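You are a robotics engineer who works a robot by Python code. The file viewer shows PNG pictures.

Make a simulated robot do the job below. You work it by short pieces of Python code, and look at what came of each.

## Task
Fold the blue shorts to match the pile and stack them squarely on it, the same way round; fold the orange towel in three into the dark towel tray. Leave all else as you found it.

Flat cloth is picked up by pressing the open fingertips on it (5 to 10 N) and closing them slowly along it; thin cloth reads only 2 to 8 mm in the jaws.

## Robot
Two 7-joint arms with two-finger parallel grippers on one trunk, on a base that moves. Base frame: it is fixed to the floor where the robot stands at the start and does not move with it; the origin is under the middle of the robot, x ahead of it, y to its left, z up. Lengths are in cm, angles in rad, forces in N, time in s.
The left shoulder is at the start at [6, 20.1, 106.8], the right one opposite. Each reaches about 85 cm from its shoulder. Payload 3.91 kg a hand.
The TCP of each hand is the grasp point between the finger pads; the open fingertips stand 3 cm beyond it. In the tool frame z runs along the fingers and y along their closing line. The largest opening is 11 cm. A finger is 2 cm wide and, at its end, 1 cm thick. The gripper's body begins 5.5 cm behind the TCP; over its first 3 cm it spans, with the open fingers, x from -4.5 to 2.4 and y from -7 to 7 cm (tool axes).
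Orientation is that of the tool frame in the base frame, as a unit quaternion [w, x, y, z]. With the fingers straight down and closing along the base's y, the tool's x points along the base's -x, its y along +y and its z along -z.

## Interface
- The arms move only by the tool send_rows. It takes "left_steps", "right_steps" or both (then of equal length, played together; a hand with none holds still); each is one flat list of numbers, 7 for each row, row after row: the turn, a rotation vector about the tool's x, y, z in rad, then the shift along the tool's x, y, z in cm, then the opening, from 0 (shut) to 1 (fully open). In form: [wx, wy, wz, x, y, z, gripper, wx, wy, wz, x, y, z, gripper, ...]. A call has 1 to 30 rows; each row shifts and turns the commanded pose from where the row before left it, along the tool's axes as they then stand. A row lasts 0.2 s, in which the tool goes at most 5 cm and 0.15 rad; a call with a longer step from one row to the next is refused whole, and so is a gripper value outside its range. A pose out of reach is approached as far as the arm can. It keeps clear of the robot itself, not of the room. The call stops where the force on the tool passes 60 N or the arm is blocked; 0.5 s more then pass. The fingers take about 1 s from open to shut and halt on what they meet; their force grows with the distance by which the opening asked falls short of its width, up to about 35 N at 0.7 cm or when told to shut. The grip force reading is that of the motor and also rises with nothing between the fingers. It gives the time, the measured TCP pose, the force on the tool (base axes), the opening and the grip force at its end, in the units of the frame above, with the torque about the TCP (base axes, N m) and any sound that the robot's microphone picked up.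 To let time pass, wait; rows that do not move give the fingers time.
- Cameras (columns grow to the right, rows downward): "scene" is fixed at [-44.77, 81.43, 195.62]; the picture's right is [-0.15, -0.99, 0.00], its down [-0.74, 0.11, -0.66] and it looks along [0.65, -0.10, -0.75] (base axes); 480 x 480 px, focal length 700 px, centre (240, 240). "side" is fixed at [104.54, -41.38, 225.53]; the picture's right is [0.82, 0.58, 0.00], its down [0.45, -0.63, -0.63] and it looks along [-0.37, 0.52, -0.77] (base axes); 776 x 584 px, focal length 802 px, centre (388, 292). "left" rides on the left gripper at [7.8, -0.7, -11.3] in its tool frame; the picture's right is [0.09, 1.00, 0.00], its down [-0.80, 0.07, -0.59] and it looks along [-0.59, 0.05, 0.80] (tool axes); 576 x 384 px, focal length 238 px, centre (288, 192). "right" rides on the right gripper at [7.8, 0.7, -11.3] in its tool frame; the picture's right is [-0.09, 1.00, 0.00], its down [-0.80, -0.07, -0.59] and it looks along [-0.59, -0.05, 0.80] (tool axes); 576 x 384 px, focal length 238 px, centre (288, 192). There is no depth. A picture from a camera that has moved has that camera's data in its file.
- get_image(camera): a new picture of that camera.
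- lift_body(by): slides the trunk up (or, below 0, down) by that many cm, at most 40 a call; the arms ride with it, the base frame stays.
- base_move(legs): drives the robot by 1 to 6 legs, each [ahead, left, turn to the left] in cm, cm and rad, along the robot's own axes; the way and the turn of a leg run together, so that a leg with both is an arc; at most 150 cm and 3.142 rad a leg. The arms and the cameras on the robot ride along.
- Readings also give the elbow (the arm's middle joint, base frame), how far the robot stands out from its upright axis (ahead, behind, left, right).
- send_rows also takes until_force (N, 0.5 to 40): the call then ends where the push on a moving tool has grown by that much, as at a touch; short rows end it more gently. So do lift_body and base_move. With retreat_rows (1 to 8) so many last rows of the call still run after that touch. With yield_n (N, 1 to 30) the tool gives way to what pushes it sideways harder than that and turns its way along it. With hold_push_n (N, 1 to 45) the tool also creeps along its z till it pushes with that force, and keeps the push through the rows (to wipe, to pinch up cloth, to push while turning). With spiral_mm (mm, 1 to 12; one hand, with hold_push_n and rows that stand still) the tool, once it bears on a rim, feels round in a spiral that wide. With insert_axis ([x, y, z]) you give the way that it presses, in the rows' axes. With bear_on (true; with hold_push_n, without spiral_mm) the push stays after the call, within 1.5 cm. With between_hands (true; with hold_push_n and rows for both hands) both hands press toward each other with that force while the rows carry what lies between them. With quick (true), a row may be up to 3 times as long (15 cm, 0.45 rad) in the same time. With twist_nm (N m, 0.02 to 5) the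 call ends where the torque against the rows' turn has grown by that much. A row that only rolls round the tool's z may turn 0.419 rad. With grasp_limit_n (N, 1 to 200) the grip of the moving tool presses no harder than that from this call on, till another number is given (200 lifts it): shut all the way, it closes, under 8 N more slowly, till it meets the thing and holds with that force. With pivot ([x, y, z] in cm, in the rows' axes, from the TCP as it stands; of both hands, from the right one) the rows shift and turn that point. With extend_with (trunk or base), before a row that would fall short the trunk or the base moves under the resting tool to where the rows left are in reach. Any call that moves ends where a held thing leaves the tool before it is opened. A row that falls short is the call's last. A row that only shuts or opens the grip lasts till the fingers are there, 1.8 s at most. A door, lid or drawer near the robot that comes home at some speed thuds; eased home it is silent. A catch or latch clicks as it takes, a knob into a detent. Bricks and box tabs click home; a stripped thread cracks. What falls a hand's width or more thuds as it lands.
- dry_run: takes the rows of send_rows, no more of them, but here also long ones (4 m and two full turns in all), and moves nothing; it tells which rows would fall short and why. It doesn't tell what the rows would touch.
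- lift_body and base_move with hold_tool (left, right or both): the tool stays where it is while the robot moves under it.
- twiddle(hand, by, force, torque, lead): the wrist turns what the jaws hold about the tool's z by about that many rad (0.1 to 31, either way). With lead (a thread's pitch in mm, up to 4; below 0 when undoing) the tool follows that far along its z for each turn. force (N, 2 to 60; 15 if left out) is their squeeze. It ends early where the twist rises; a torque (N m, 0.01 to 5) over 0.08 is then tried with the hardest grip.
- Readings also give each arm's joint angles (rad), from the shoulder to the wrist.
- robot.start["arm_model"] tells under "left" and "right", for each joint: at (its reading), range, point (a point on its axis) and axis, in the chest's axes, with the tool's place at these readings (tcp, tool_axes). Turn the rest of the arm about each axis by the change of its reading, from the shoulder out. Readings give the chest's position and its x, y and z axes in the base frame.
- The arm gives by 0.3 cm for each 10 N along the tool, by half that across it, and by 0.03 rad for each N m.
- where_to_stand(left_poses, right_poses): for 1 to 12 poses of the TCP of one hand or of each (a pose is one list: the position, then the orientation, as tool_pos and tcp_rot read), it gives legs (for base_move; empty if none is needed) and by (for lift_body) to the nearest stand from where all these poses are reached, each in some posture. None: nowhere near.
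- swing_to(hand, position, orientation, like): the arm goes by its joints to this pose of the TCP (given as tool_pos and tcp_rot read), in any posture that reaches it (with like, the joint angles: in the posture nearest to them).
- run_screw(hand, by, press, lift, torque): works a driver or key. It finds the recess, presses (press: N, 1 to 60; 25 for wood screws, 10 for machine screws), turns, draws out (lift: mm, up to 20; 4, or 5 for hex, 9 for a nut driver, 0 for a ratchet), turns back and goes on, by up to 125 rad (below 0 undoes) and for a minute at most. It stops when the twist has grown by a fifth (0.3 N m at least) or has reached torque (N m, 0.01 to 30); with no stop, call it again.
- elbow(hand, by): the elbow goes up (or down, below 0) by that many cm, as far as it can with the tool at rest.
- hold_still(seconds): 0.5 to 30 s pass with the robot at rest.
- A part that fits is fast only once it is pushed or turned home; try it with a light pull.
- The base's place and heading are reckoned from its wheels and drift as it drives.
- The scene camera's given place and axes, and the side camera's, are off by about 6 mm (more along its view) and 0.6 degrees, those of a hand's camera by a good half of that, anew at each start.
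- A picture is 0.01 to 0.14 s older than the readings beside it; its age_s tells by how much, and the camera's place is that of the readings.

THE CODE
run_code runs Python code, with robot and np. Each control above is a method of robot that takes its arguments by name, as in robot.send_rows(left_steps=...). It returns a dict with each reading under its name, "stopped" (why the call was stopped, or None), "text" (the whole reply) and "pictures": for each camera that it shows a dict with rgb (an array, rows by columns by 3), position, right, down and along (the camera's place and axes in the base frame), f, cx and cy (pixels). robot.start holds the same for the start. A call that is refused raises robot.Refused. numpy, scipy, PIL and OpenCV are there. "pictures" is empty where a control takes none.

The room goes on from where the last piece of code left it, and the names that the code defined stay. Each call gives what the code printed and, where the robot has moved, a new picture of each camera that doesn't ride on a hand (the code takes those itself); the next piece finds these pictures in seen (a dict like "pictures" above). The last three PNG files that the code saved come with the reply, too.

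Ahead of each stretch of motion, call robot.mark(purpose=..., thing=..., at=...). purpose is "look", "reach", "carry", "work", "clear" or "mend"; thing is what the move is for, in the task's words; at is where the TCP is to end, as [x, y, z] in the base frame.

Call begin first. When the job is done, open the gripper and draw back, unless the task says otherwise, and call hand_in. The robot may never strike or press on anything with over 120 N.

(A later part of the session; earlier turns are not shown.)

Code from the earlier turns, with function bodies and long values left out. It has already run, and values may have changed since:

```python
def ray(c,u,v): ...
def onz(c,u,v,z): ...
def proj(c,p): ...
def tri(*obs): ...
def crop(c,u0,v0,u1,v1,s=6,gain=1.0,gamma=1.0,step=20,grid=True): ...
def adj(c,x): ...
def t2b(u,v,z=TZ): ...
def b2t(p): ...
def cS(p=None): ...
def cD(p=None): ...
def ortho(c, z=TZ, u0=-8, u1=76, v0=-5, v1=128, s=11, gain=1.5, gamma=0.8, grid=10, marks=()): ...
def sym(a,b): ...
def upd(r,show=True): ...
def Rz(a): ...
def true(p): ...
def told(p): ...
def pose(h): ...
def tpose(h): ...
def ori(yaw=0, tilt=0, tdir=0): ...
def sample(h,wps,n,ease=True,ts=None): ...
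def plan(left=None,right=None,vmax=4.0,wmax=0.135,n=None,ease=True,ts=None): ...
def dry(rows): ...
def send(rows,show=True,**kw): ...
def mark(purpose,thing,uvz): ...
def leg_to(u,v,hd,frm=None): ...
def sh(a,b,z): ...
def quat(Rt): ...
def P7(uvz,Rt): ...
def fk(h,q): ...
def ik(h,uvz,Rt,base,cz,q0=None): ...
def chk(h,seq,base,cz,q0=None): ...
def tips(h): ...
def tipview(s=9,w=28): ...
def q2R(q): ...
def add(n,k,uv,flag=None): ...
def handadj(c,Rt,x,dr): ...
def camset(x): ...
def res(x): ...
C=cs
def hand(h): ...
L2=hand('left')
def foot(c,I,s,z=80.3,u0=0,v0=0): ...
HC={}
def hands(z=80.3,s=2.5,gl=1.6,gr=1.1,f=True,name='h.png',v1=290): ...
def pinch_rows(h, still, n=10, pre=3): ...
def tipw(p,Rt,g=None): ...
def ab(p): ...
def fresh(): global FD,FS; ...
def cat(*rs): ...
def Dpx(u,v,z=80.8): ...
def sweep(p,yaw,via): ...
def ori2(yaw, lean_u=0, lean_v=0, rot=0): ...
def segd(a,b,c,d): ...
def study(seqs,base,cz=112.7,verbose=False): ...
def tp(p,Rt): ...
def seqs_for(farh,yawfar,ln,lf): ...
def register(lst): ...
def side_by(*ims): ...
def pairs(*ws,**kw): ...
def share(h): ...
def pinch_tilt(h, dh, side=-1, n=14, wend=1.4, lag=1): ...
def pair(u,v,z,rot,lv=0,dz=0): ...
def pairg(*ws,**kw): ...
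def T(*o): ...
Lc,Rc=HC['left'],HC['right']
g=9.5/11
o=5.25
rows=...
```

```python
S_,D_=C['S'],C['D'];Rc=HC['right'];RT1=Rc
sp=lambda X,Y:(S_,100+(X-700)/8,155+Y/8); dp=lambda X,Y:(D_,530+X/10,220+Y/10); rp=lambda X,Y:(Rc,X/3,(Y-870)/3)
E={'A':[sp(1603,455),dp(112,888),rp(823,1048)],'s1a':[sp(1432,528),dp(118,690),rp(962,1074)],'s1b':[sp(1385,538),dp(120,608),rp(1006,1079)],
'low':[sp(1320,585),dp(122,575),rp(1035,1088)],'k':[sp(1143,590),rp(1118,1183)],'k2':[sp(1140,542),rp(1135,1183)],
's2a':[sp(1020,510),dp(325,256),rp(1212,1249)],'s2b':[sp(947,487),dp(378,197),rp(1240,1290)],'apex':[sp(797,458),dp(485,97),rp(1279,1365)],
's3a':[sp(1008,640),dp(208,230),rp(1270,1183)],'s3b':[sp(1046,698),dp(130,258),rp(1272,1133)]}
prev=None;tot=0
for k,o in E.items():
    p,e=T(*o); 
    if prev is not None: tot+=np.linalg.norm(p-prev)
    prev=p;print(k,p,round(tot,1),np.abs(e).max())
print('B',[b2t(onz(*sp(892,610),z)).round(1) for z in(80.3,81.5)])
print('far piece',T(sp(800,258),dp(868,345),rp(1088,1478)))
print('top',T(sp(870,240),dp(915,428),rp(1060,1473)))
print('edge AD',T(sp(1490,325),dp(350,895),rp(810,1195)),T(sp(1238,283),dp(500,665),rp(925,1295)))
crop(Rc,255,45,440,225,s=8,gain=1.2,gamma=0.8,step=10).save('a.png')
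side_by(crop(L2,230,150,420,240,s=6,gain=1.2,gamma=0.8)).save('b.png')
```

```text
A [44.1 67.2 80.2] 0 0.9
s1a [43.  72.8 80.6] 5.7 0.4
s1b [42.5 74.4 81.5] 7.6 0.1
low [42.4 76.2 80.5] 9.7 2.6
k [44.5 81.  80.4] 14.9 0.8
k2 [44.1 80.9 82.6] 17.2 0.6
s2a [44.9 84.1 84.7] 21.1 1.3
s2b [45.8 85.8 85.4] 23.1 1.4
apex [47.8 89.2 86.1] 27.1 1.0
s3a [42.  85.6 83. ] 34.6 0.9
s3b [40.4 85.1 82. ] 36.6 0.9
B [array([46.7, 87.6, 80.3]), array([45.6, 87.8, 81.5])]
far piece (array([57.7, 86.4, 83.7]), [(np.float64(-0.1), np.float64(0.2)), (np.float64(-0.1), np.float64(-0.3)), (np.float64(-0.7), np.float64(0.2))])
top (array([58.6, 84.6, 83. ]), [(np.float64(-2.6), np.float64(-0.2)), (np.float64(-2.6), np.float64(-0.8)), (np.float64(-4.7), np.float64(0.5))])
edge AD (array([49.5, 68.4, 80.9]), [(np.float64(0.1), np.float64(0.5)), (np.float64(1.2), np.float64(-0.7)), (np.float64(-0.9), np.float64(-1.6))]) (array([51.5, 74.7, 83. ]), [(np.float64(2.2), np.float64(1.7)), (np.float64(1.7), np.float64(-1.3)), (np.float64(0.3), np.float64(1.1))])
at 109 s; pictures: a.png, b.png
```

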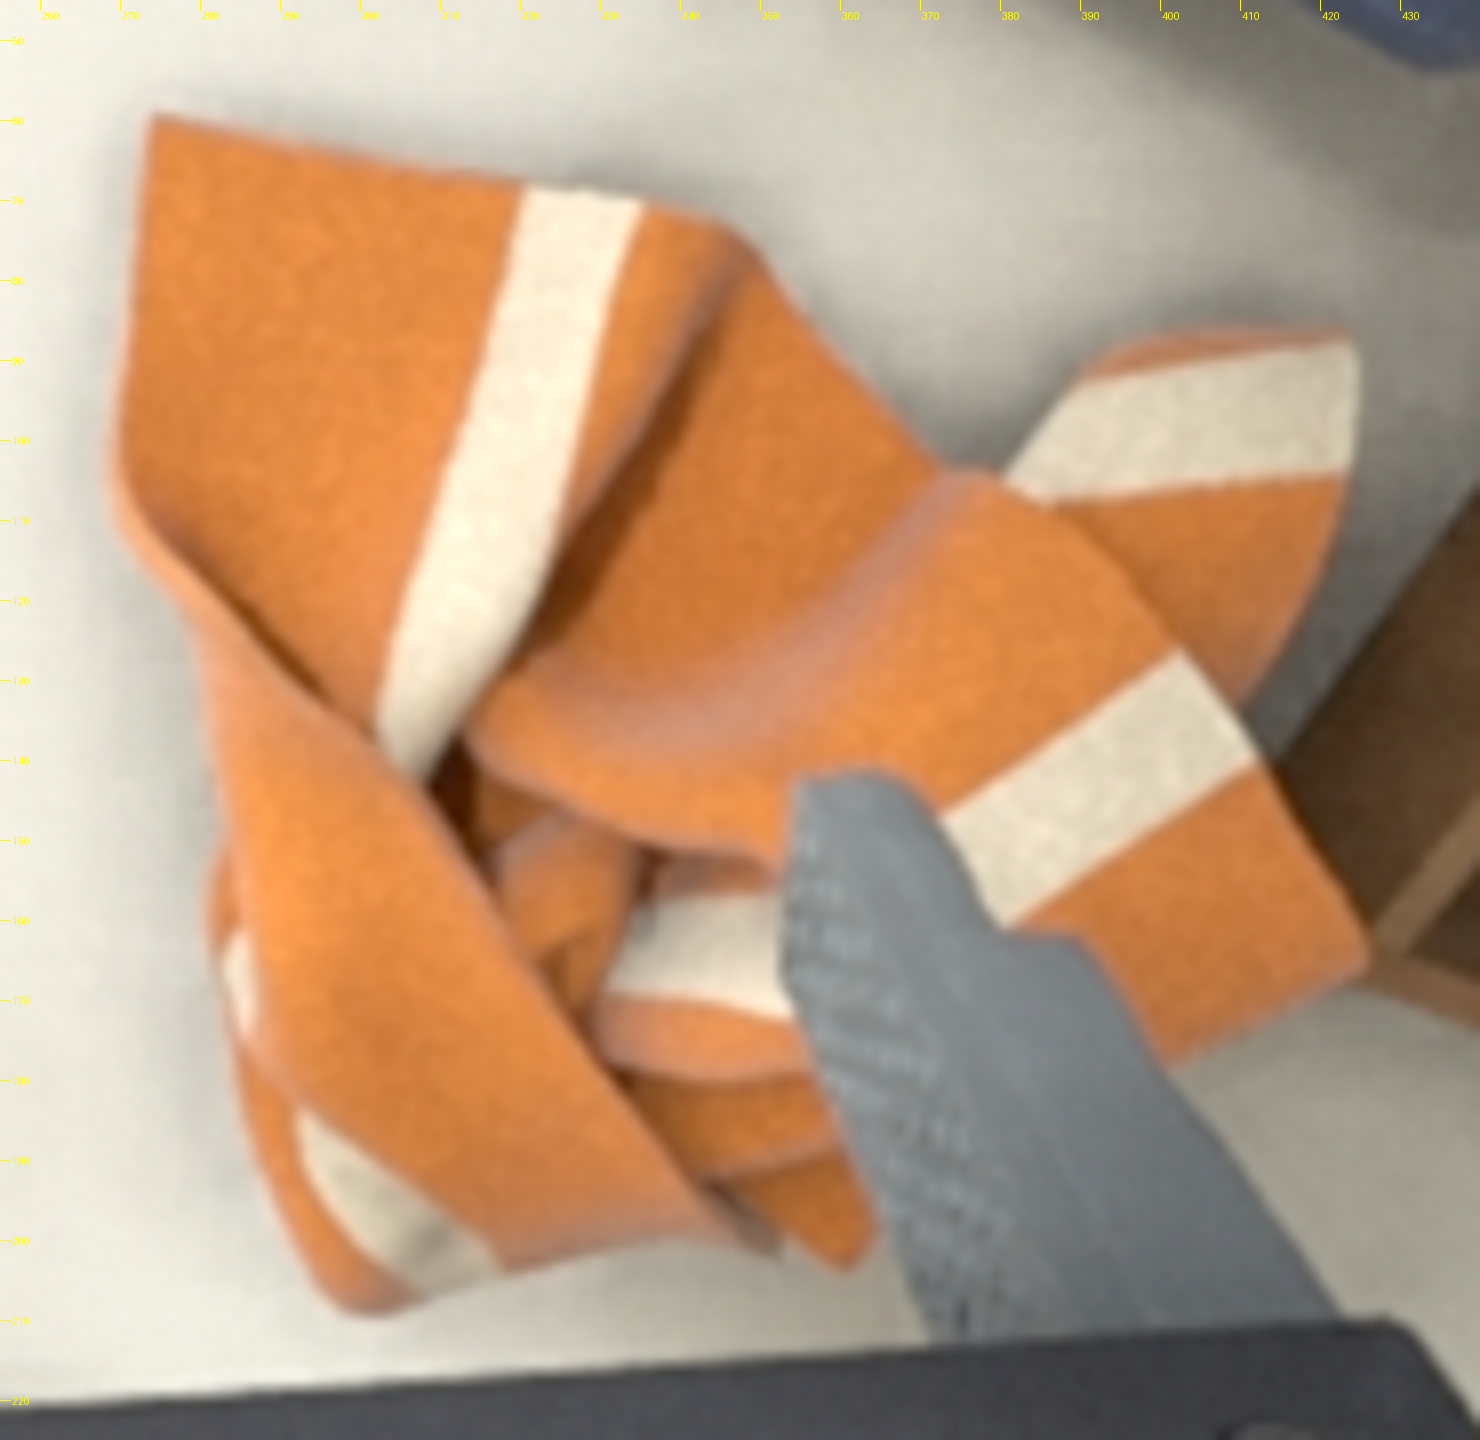

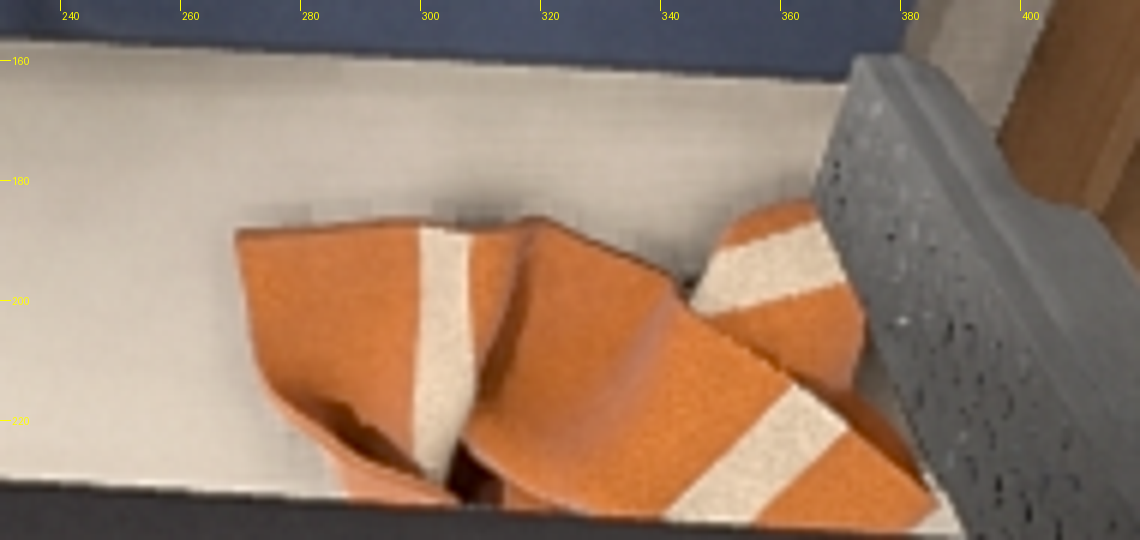

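```python
dA=np.array([0.556,0.83,0]);A0=np.array([44.1,67.2,0]);RA=ori(-34)
pA=A0+3.6*dA
rows=plan(right=[tipw(pA+[0,-0.5,89],ori(-28),0.5),tipw(pA+[0,0,84],RA,4.6/11)])
mark('reach','orange towel',pA+[0,0,83.2])
r=send(rows)
c=HC['right']=hand('right');foot(c,crop(c,120,30,480,260,s=4,gain=1.1,gamma=0.8),4,80.2,120,30).save('a.png')
```

```text
stopped: None t 111.6
left uvz [ 12.99  88.22 101.6 ] F [-0.6, 0.6, 0.0] w 9.41 gf 0.1 q [-0.358, 0.682, -0.056, 1.635, -0.354, 0.965, 0.269]
right uvz [46.05 70.17 87.02] F [-0.6, 0.1, -0.2] w 4.63 gf 0.0 q [-0.047, 1.239, -0.387, 0.859, 0.014, 1.035, 1.119]
base [-21.6  53.1] 35.1 chest z 112.72 {}
at 112 s; pictures: scene, side, a.png
```

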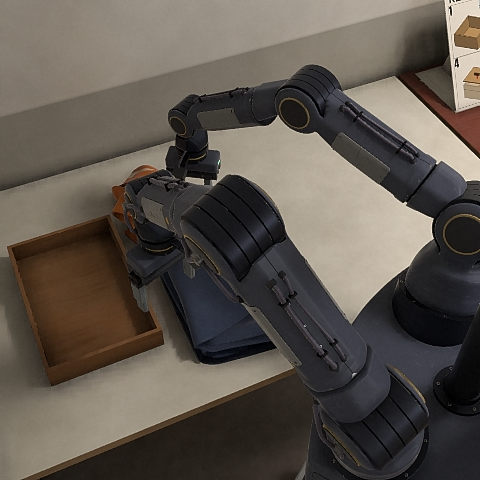

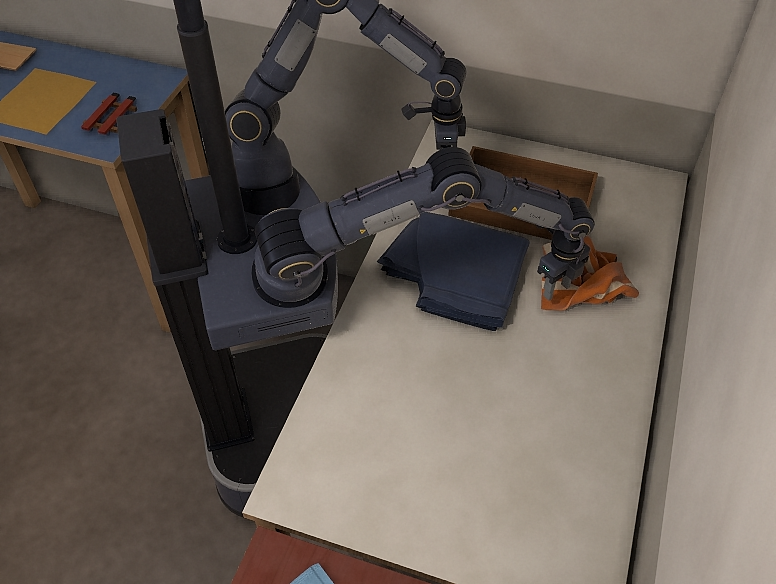

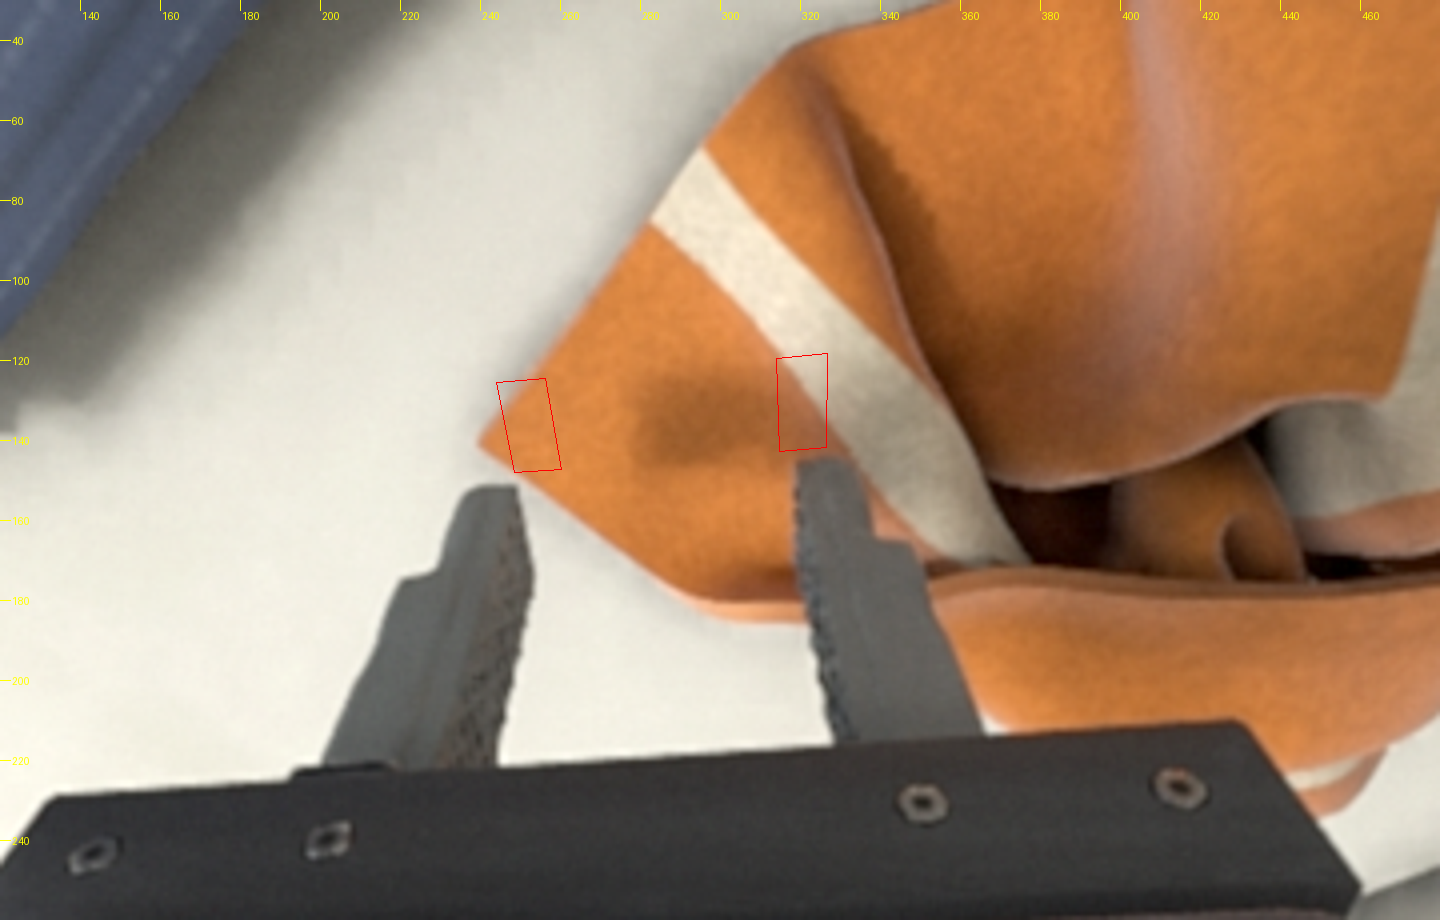

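```python
pA2=pA-0.25*RA[:,0]-0.15*dA
rows=plan(right=[tipw(pA2+[0,0,81.4],RA),tipw(pA2+[0,0,79.6],RA)],vmax=0.6,ease=False)
r=send(rows,until_force=3)
r=send({'right':pinch_rows('right',+1,pre=2)},hold_push_n=7,grasp_limit_n=25)
c=HC['right']=hand('right');crop(c,120,30,480,260,s=4,gain=1.1,gamma=0.8).save('a.png')
```

```text
stopped: stopped in row 8 (right hand): the force on the tool changed by as much as was asked; the commanded pose now lies on the row's line, as far along as the tool got t 113.9
left uvz [ 12.97  88.24 101.59] F [-0.7, 0.5, 0.1] w 9.41 gf 0.1 q [-0.356, 0.682, -0.056, 1.634, -0.353, 0.967, 0.267]
right uvz [46.27 69.97 83.45] F [-0.3, 0.3, 1.5] w 4.63 gf 0.1 q [-0.009, 1.311, -0.377, 0.819, 0.021, 0.998, 1.107]
base [-21.6  53.1] 35.1 chest z 112.71 {}
stopped: None t 116.9
left uvz [ 12.95  88.23 101.6 ] F [-0.7, 0.7, 0.1] w 9.41 gf 0.1 q [-0.356, 0.684, -0.056, 1.632, -0.353, 0.967, 0.267]
right uvz [47.57 71.82 83.36] F [-0.7, -0.6, 6.6] w 0.5 gf 22.5 q [0.007, 1.393, -0.374, 0.639, 0.024, 1.093, 1.119]
base [-21.6  53.1] 35.1 chest z 112.71 {}
at 117 s; pictures: scene, side, a.png
```

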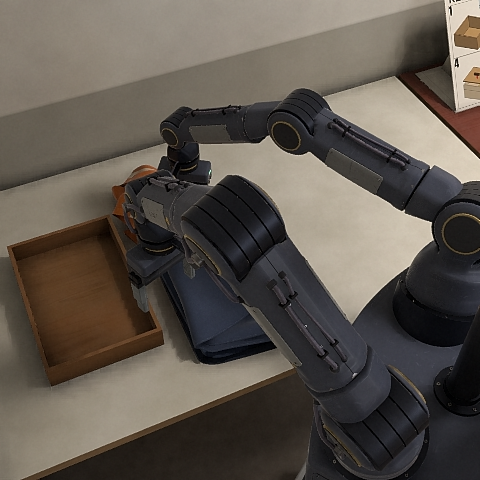

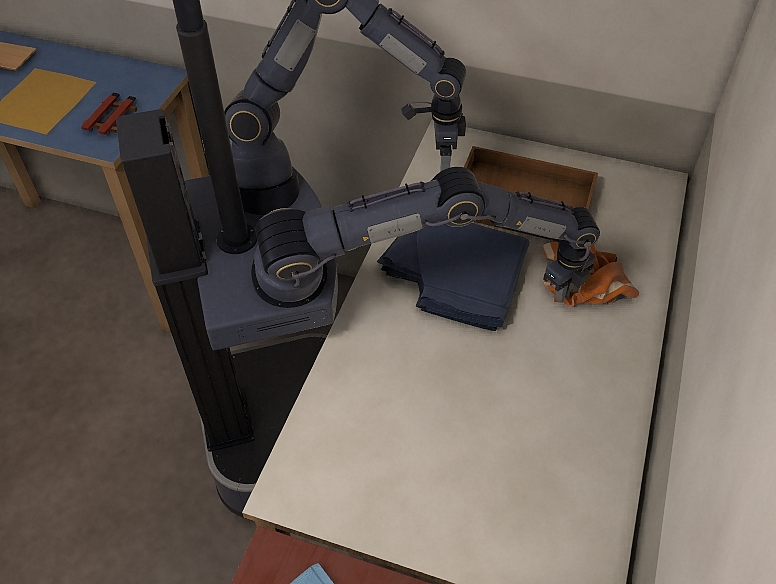

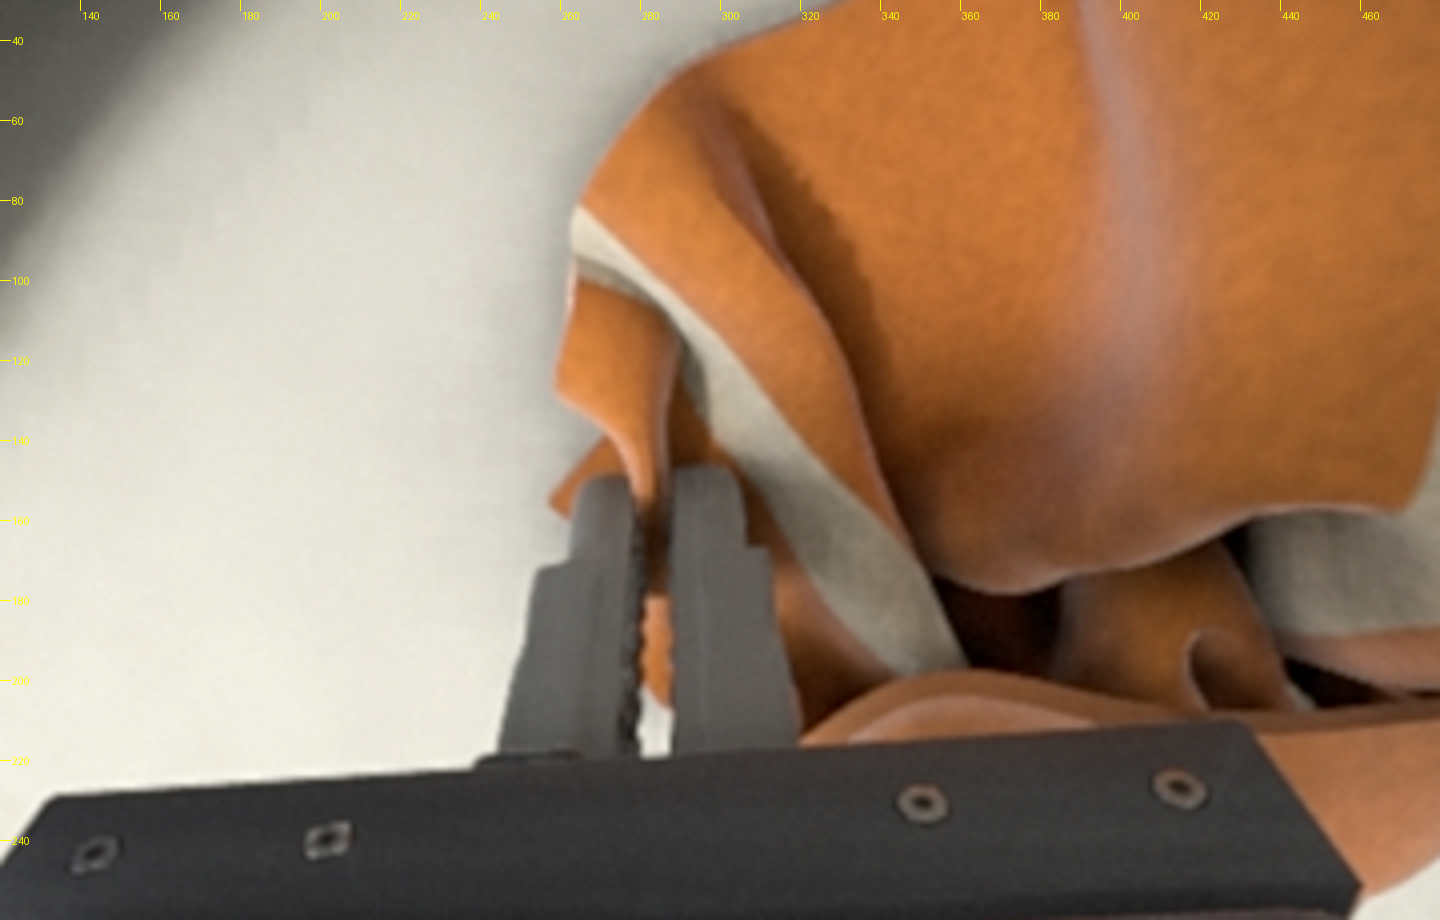

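```python
rows=plan(right=[tipw((48,69.5,90),ori(-36)),tipw((47.5,61,108),ori(-50,8,30)),tipw((40,46,126),ori(-70,22,35)),tipw((26,33,136),ori(-90,33,35))],
          left=[tipw((11,89,98.6),ori(20)),tipw((5,92,99),ori(20)),tipw((-2,95,99.5),ori(20)),tipw((-6,96,100),ori(20))],ts=[0.14,0.42,0.73,1],vmax=3.6)
dry(rows)
```

```text
30 rows; every row is in reach
at 117 s; pictures: scene, side
```

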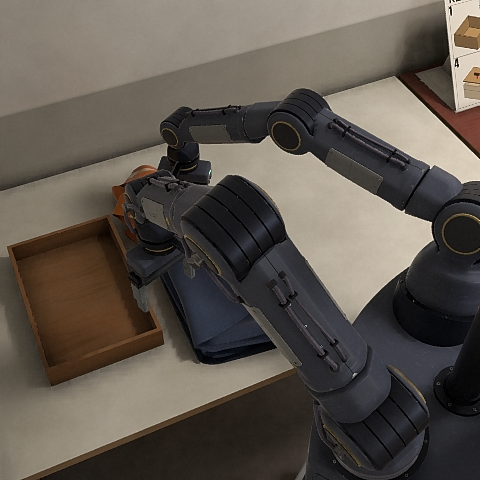

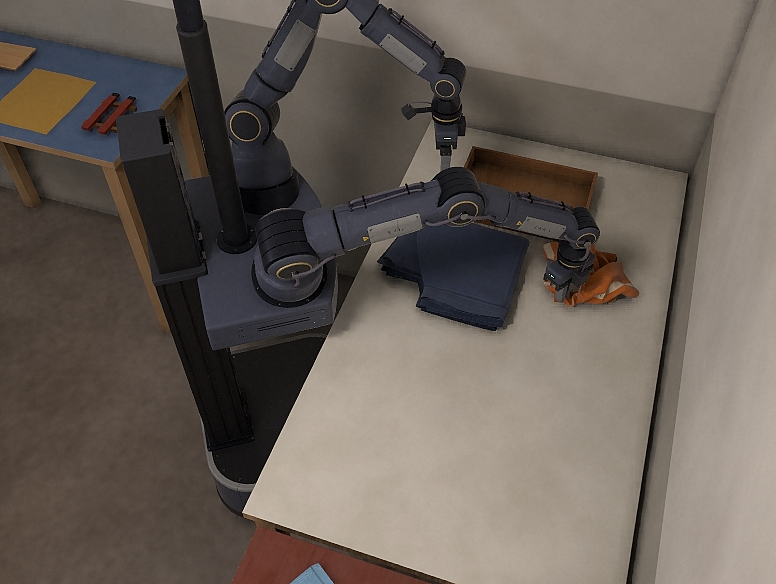

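```python
rows=plan(right=[tipw((48.5,69.5,90),ori(-36)),tipw((49,61,109),ori(-50,10,30)),tipw((44,45,128),ori(-70,24,35)),tipw((26,33,136),ori(-90,33,35))],
          left=[tipw((11,89,98.6),ori(20)),tipw((5,92,99),ori(20)),tipw((-2,95,99.5),ori(20)),tipw((-6,96,100),ori(20))],ts=[0.14,0.42,0.73,1],n=30)
print(np.linalg.norm(rows['right'][:,3:6],axis=1).max())
mark('carry','orange towel',(25,32,138))
r=send(rows)
fresh()
```

```text
3.7093937755110424
stopped: None t 124.1
left uvz [ -5.94  95.89 103.02] F [-0.5, 0.2, 0.1] w 9.41 gf 0.2 q [-0.093, 0.237, -0.166, 2.065, -0.419, 0.862, -0.056]
right uvz [ 24.51  32.05 138.12] F [-0.4, -0.5, -0.9] w 0.49 gf 20.3 q [-0.145, -0.506, -0.291, 1.412, -0.337, 1.567, 1.808]
base [-21.6  53.1] 35.1 chest z 112.74 {}
at 124 s; pictures: scene, side
```

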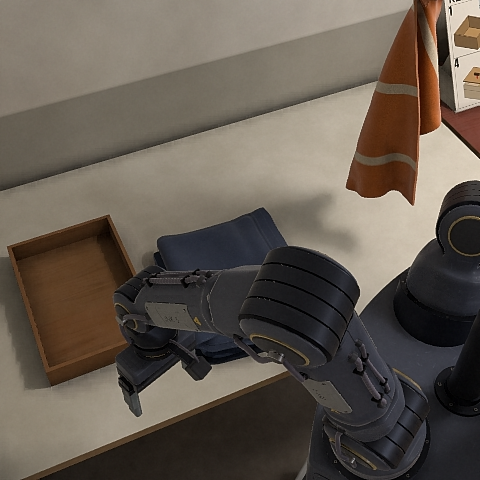

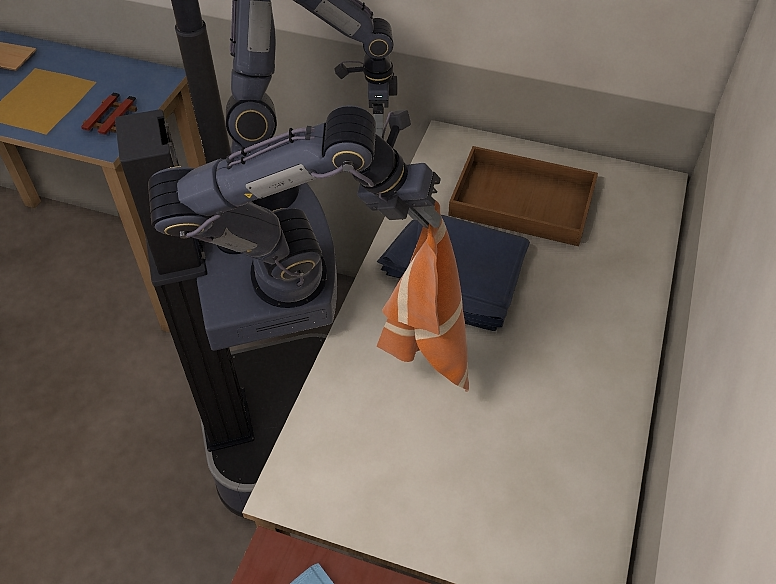

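```python
fresh()
side_by(crop(FS,330,0,460,220,s=6,gain=1.6,gamma=0.8,step=10),crop(FD,360,185,490,405,s=6,gain=1.4,gamma=0.8,step=10)).save('a.png')
hands(f=False,gl=1.3,gr=1.1)
```

```text
at 127 s; pictures: a.png, h.png
```

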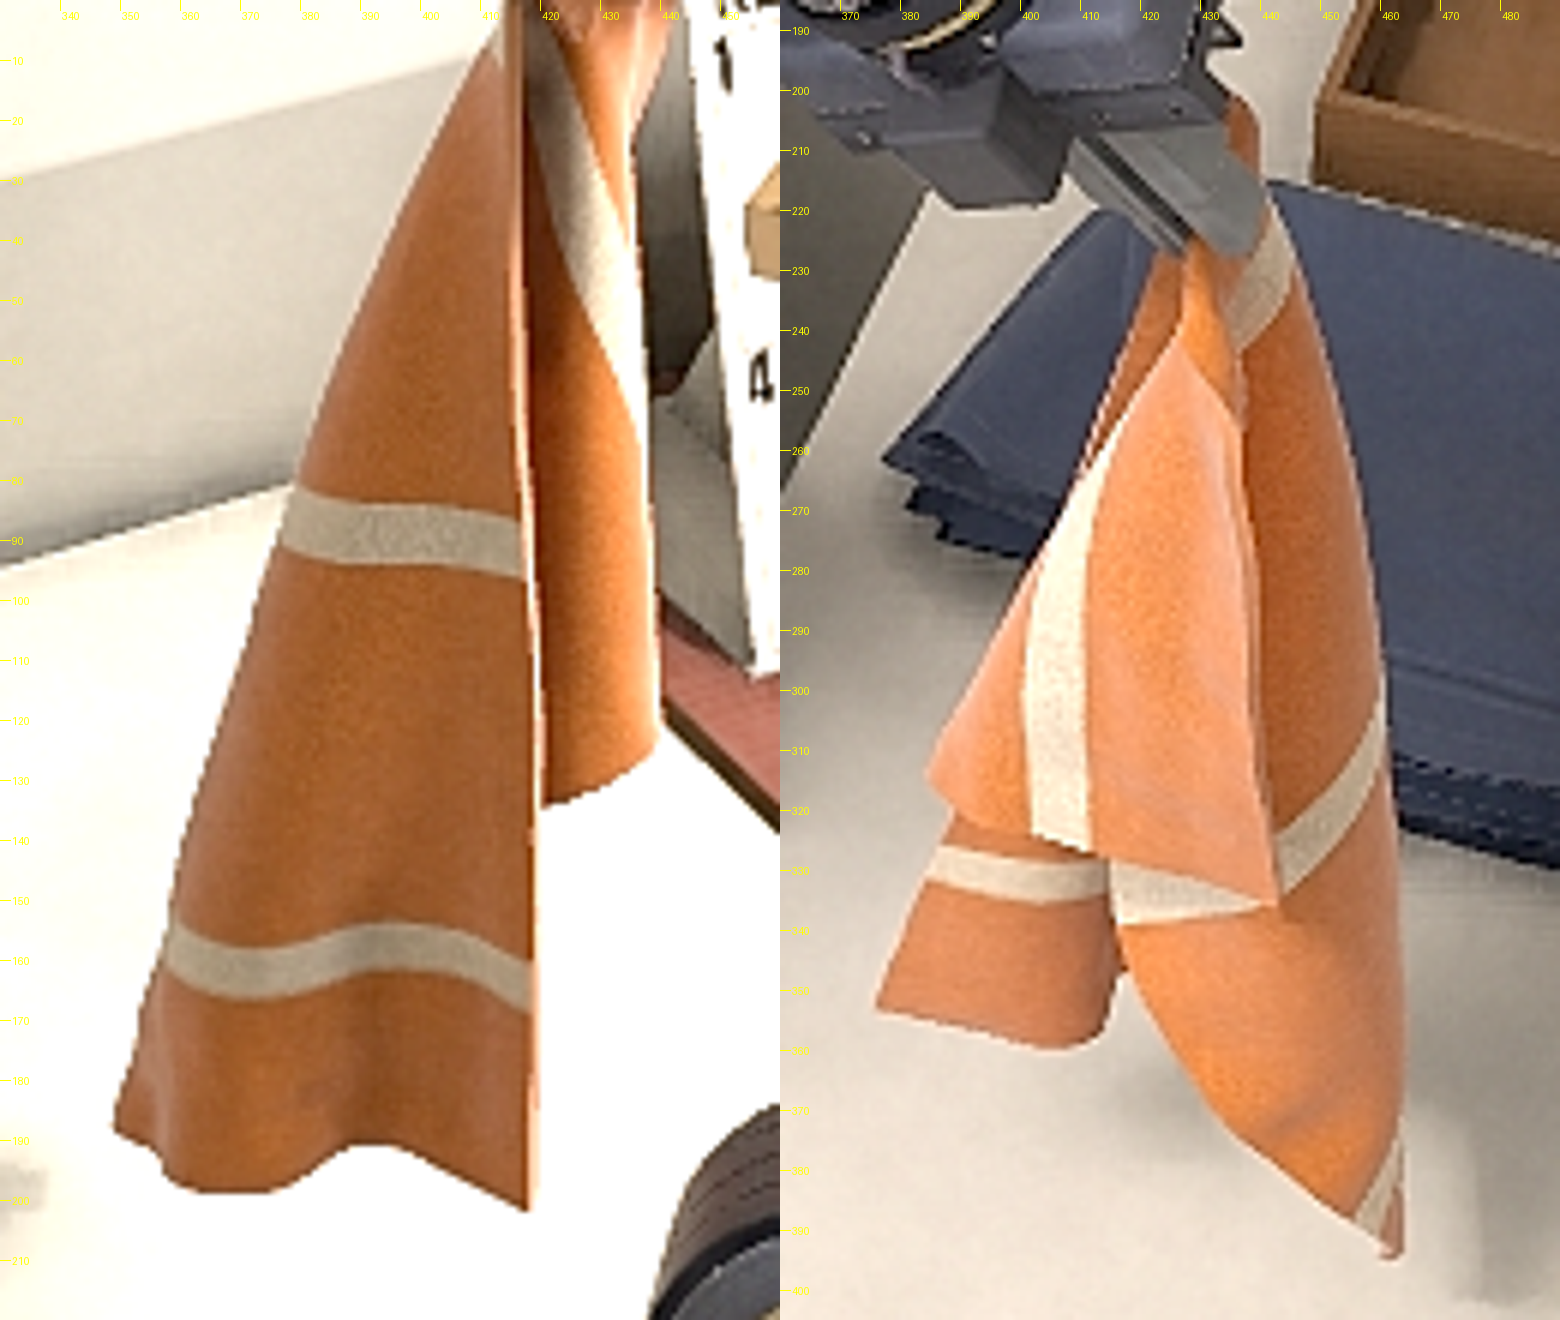

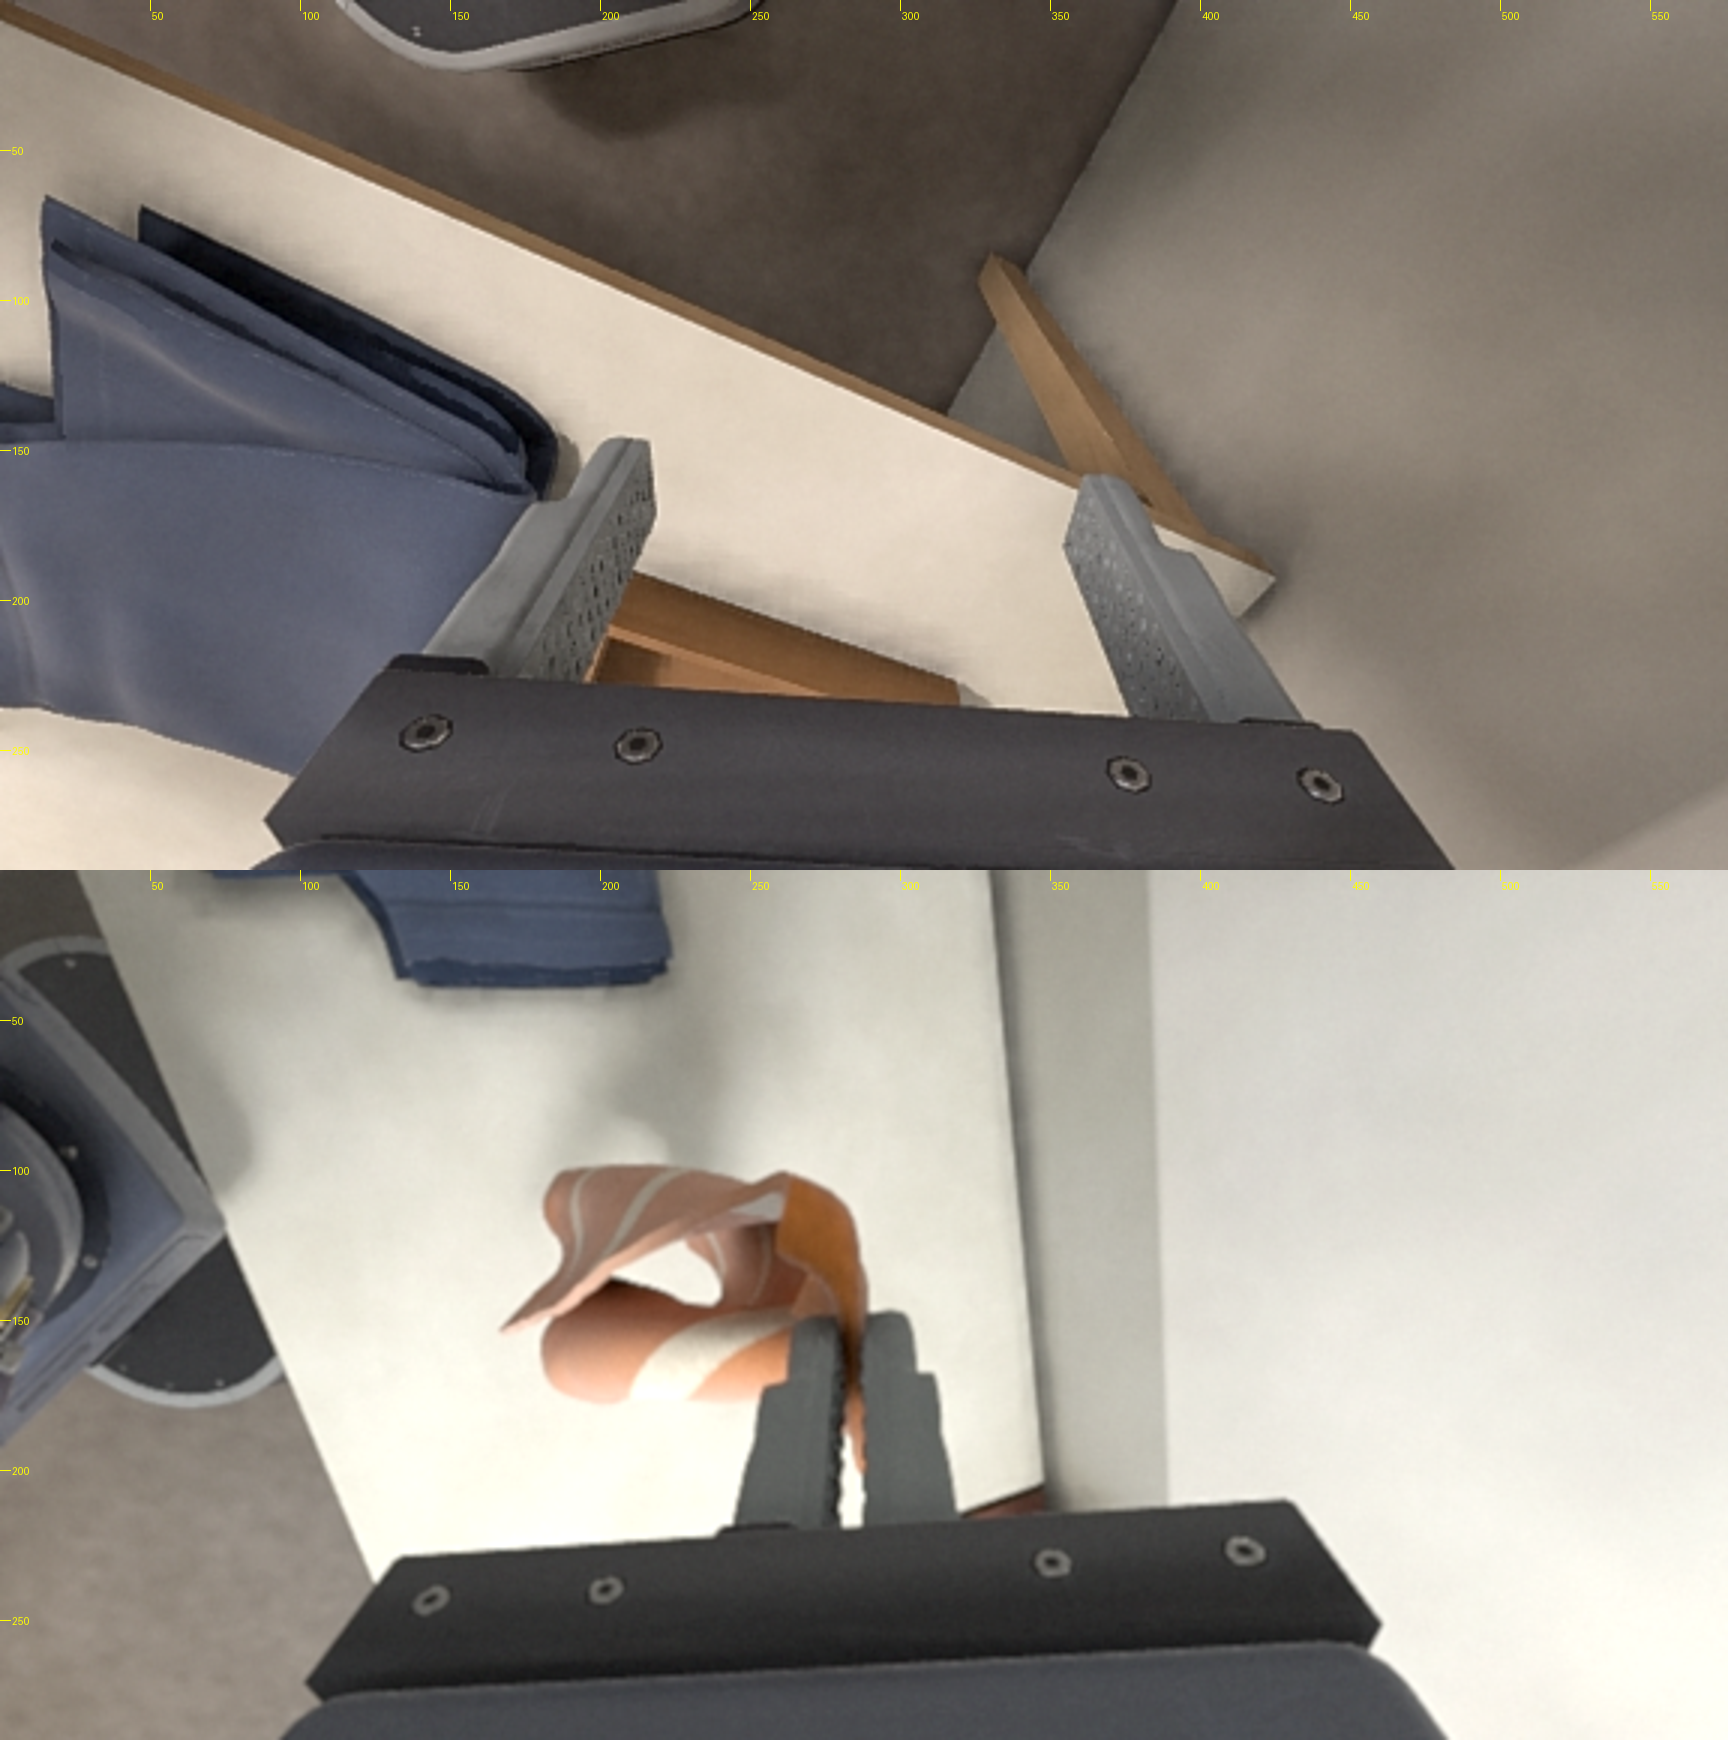

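```python
Rc=HC['right']
sp=lambda X,Y:(FS,330+X/6,Y/6); dp=lambda X,Y:(FD,360+(X-780)/6,185+Y/6); rp=lambda X,Y:(Rc,X/3,(Y-870)/3)
for k,o in {'B':[sp(528,1211),dp(876,1008),rp(500,1332)],'s3 low':[sp(533,1010),dp(925,880)],'s3 up':[sp(533,962),dp(939,845)],
 'bottom dip':[sp(375,1143),rp(563,1245)],'bottom bulge':[sp(230,1193),rp(545,1205)],'D-side bulge':[sp(655,755),dp(927,780),rp(560,1385)]}.items(): print(k,T(*o))
tipA=tpose('right')[0]+3*tpose('right')[1][:,2];print(tipA)
for z in(106,109,112): print('D',b2t(onz(*dp(1278,908),z)).round(1))
for z in(84,87): print('C',b2t(onz(*dp(1395,1258),z)).round(1))
```

```text
B (array([16.2, 32.8, 95.3]), [(np.float64(2.3), np.float64(-1.8)), (np.float64(1.2), np.float64(2.6)), (np.float64(-3.0), np.float64(-3.5))])
s3 low (array([ 17.7,  33.6, 102.9]), [(np.float64(1.1), np.float64(0.6)), (np.float64(1.2), np.float64(-0.5))])
s3 up (array([ 18.1,  33.8, 104.8]), [(np.float64(1.0), np.float64(0.5)), (np.float64(1.1), np.float64(-0.5))])
bottom dip (array([21.7, 36.5, 94.9]), [(np.float64(-2.8), np.float64(-0.8)), (np.float64(-1.5), np.float64(2.4))])
bottom bulge (array([22.2, 40.3, 93. ]), [(np.float64(3.1), np.float64(0.9)), (np.float64(1.6), np.float64(-2.7))])
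D-side bulge (array([ 19. ,  30.3, 112. ]), [(np.float64(0.8), np.float64(-1.6)), (np.float64(1.3), np.float64(1.7)), (np.float64(-3.2), np.float64(-1.7))])
[ 25.84069802  32.98686123 135.60035965]
D [ 28.9  33.7 106. ]
D [ 29.4  31.6 109. ]
D [ 29.9  29.4 112. ]
C [33.4 36.6 84. ]
C [33.7 34.7 87. ]
at 127 s; pictures: none, as the robot has not moved
```

```python
base=(-20,34,0)
RB=ori(3.5,70,3.5)
seqs={'right':[tp((37,28,135.6),ori(-120,33,5)),tp((37,28,135.6),ori(-120,33,5)),tp((39,20,125),ori(-105,35,50)),tp((42,11,112),ori(-90,35,80)),tp((30,11,95),ori(-90,35,70)),tp((19,11,83),ori(-90,35,65))],
      'left':[tp((21,33,100),RB),tp((30.5,33,97),RB),tp((37,43,102),ori(-45,40,-40)),tp((42,50,112),ori(-90,10,0)),tp((30,50,95),ori(-90,15,0)),tp((17,50,83),ori(-90,20,0))]}
print(study(seqs,base,verbose=True))
seqs={'right':[tp((42,23,80.4),ori(0)),tp((42,23,112),ori(0))],'left':[tp((17.5,23,80.4),ori(0,10,0)),tp((17.5,23,112),ori(0,10,0))]}
print(study(seqs,base,verbose=True))
```

```text
right [ 35.4  27.9 138.1] 0.00 [-0.61  0.5  -0.    0.88 -0.54  1.42  2.59] [ -1.  12. 144.]
right [ 35.4  27.9 138.1] 0.00 [-0.61  0.5  -0.    0.88 -0.54  1.42  2.59] [ -1.  12. 144.]
right [ 37.9  18.7 127.5] 0.00 [-0.15  0.42  0.01  1.14  0.07  1.18  1.91] [ -0.   5. 142.]
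right [ 41.7   9.3 114.5] 0.00 [0.16 0.76 0.01 0.86 0.26 1.46 1.37] [  9.   2. 134.]
right [29.4  9.4 97.5] 0.00 [0.34 0.6  0.   1.72 0.41 0.75 0.9 ] [  4.  -2. 137.]
right [18.3  9.4 85.5] 0.00 [0.6  0.74 0.03 2.08 0.93 0.36 0.07] [  5.  -7. 132.]
left [ 18.2  32.8 101. ] 0.00 [-0.98  0.98  0.    2.31 -2.02  1.33  2.92] [  2.  39. 138.]
left [27.7 32.8 98. ] 0.00 [-0.69  1.07 -0.01  2.09 -2.28  1.27  2.79] [  9.  42. 135.]
left [ 35.5  44.2 104.3] 0.00 [-0.1   0.56 -0.01  1.81 -2.81 -0.26  2.06] [  4.  62. 140.]
left [ 41.5  50.  115. ] 0.01 [-0.62  0.88 -0.92  1.02 -2.81 -1.3   1.48] [  7.  47. 138.]
left [29.2 50.  97.9] 0.00 [-0.73  0.77 -0.8   1.87 -2.81 -0.47  1.4 ] [  3.  48. 141.]
left [16.  50.  85.8] 0.00 [-0.12  0.84 -0.07  2.37 -2.48  0.5   0.93] [ 11.  59. 135.]
(np.float64(0.01), np.float64(0.05), np.float64(0.86), np.float64(24.0))
right [42.  23.  83.4] 0.00 [-0.1   1.31 -0.    0.97 -0.43  0.95  0.37] [ 18.  14. 122.]
right [ 42.  23. 115.] 0.00 [-0.28  0.94  0.    0.68 -0.34  1.62  0.29] [ 12.  14. 134.]
left [17.  23.  83.4] 0.00 [-0.78  1.23 -0.03  1.72 -0.86  0.46  1.56] [  8.  37. 131.]
left [ 17.  23. 115.] 0.00 [-0.92  0.63  0.01  1.52 -0.38  1.2   1.08] [ -2.  49. 144.]
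(np.float64(0.0), np.float64(0.39), np.float64(0.68), np.float64(8.1))
at 127 s; pictures: none, as the robot has not moved
```

```python
import inspect
fresh()
from PIL import Image
Image.fromarray(FS['rgb']).resize((960,960)).save('a.png')
Image.fromarray(FD['rgb']).resize((1552,1168)).save('b.png')
print(tpose('left'),tpose('right'))
```

```text
(array([ -5.94194613,  95.88761405, 103.02      ]), array([[-0.94153098, -0.33692017, -0.00205459],
       [-0.33692401,  0.94152983,  0.00194547],
       [ 0.00127899,  0.00252396, -0.999996  ]])) (array([ 24.51144671,  32.04638079, 138.12      ]), array([[-0.07485374,  0.8933497 ,  0.44308377],
       [ 0.94652994, -0.07617685,  0.31349348],
       [ 0.31381203,  0.44285821, -0.83988012]]))
at 130 s; pictures: a.png, b.png
```

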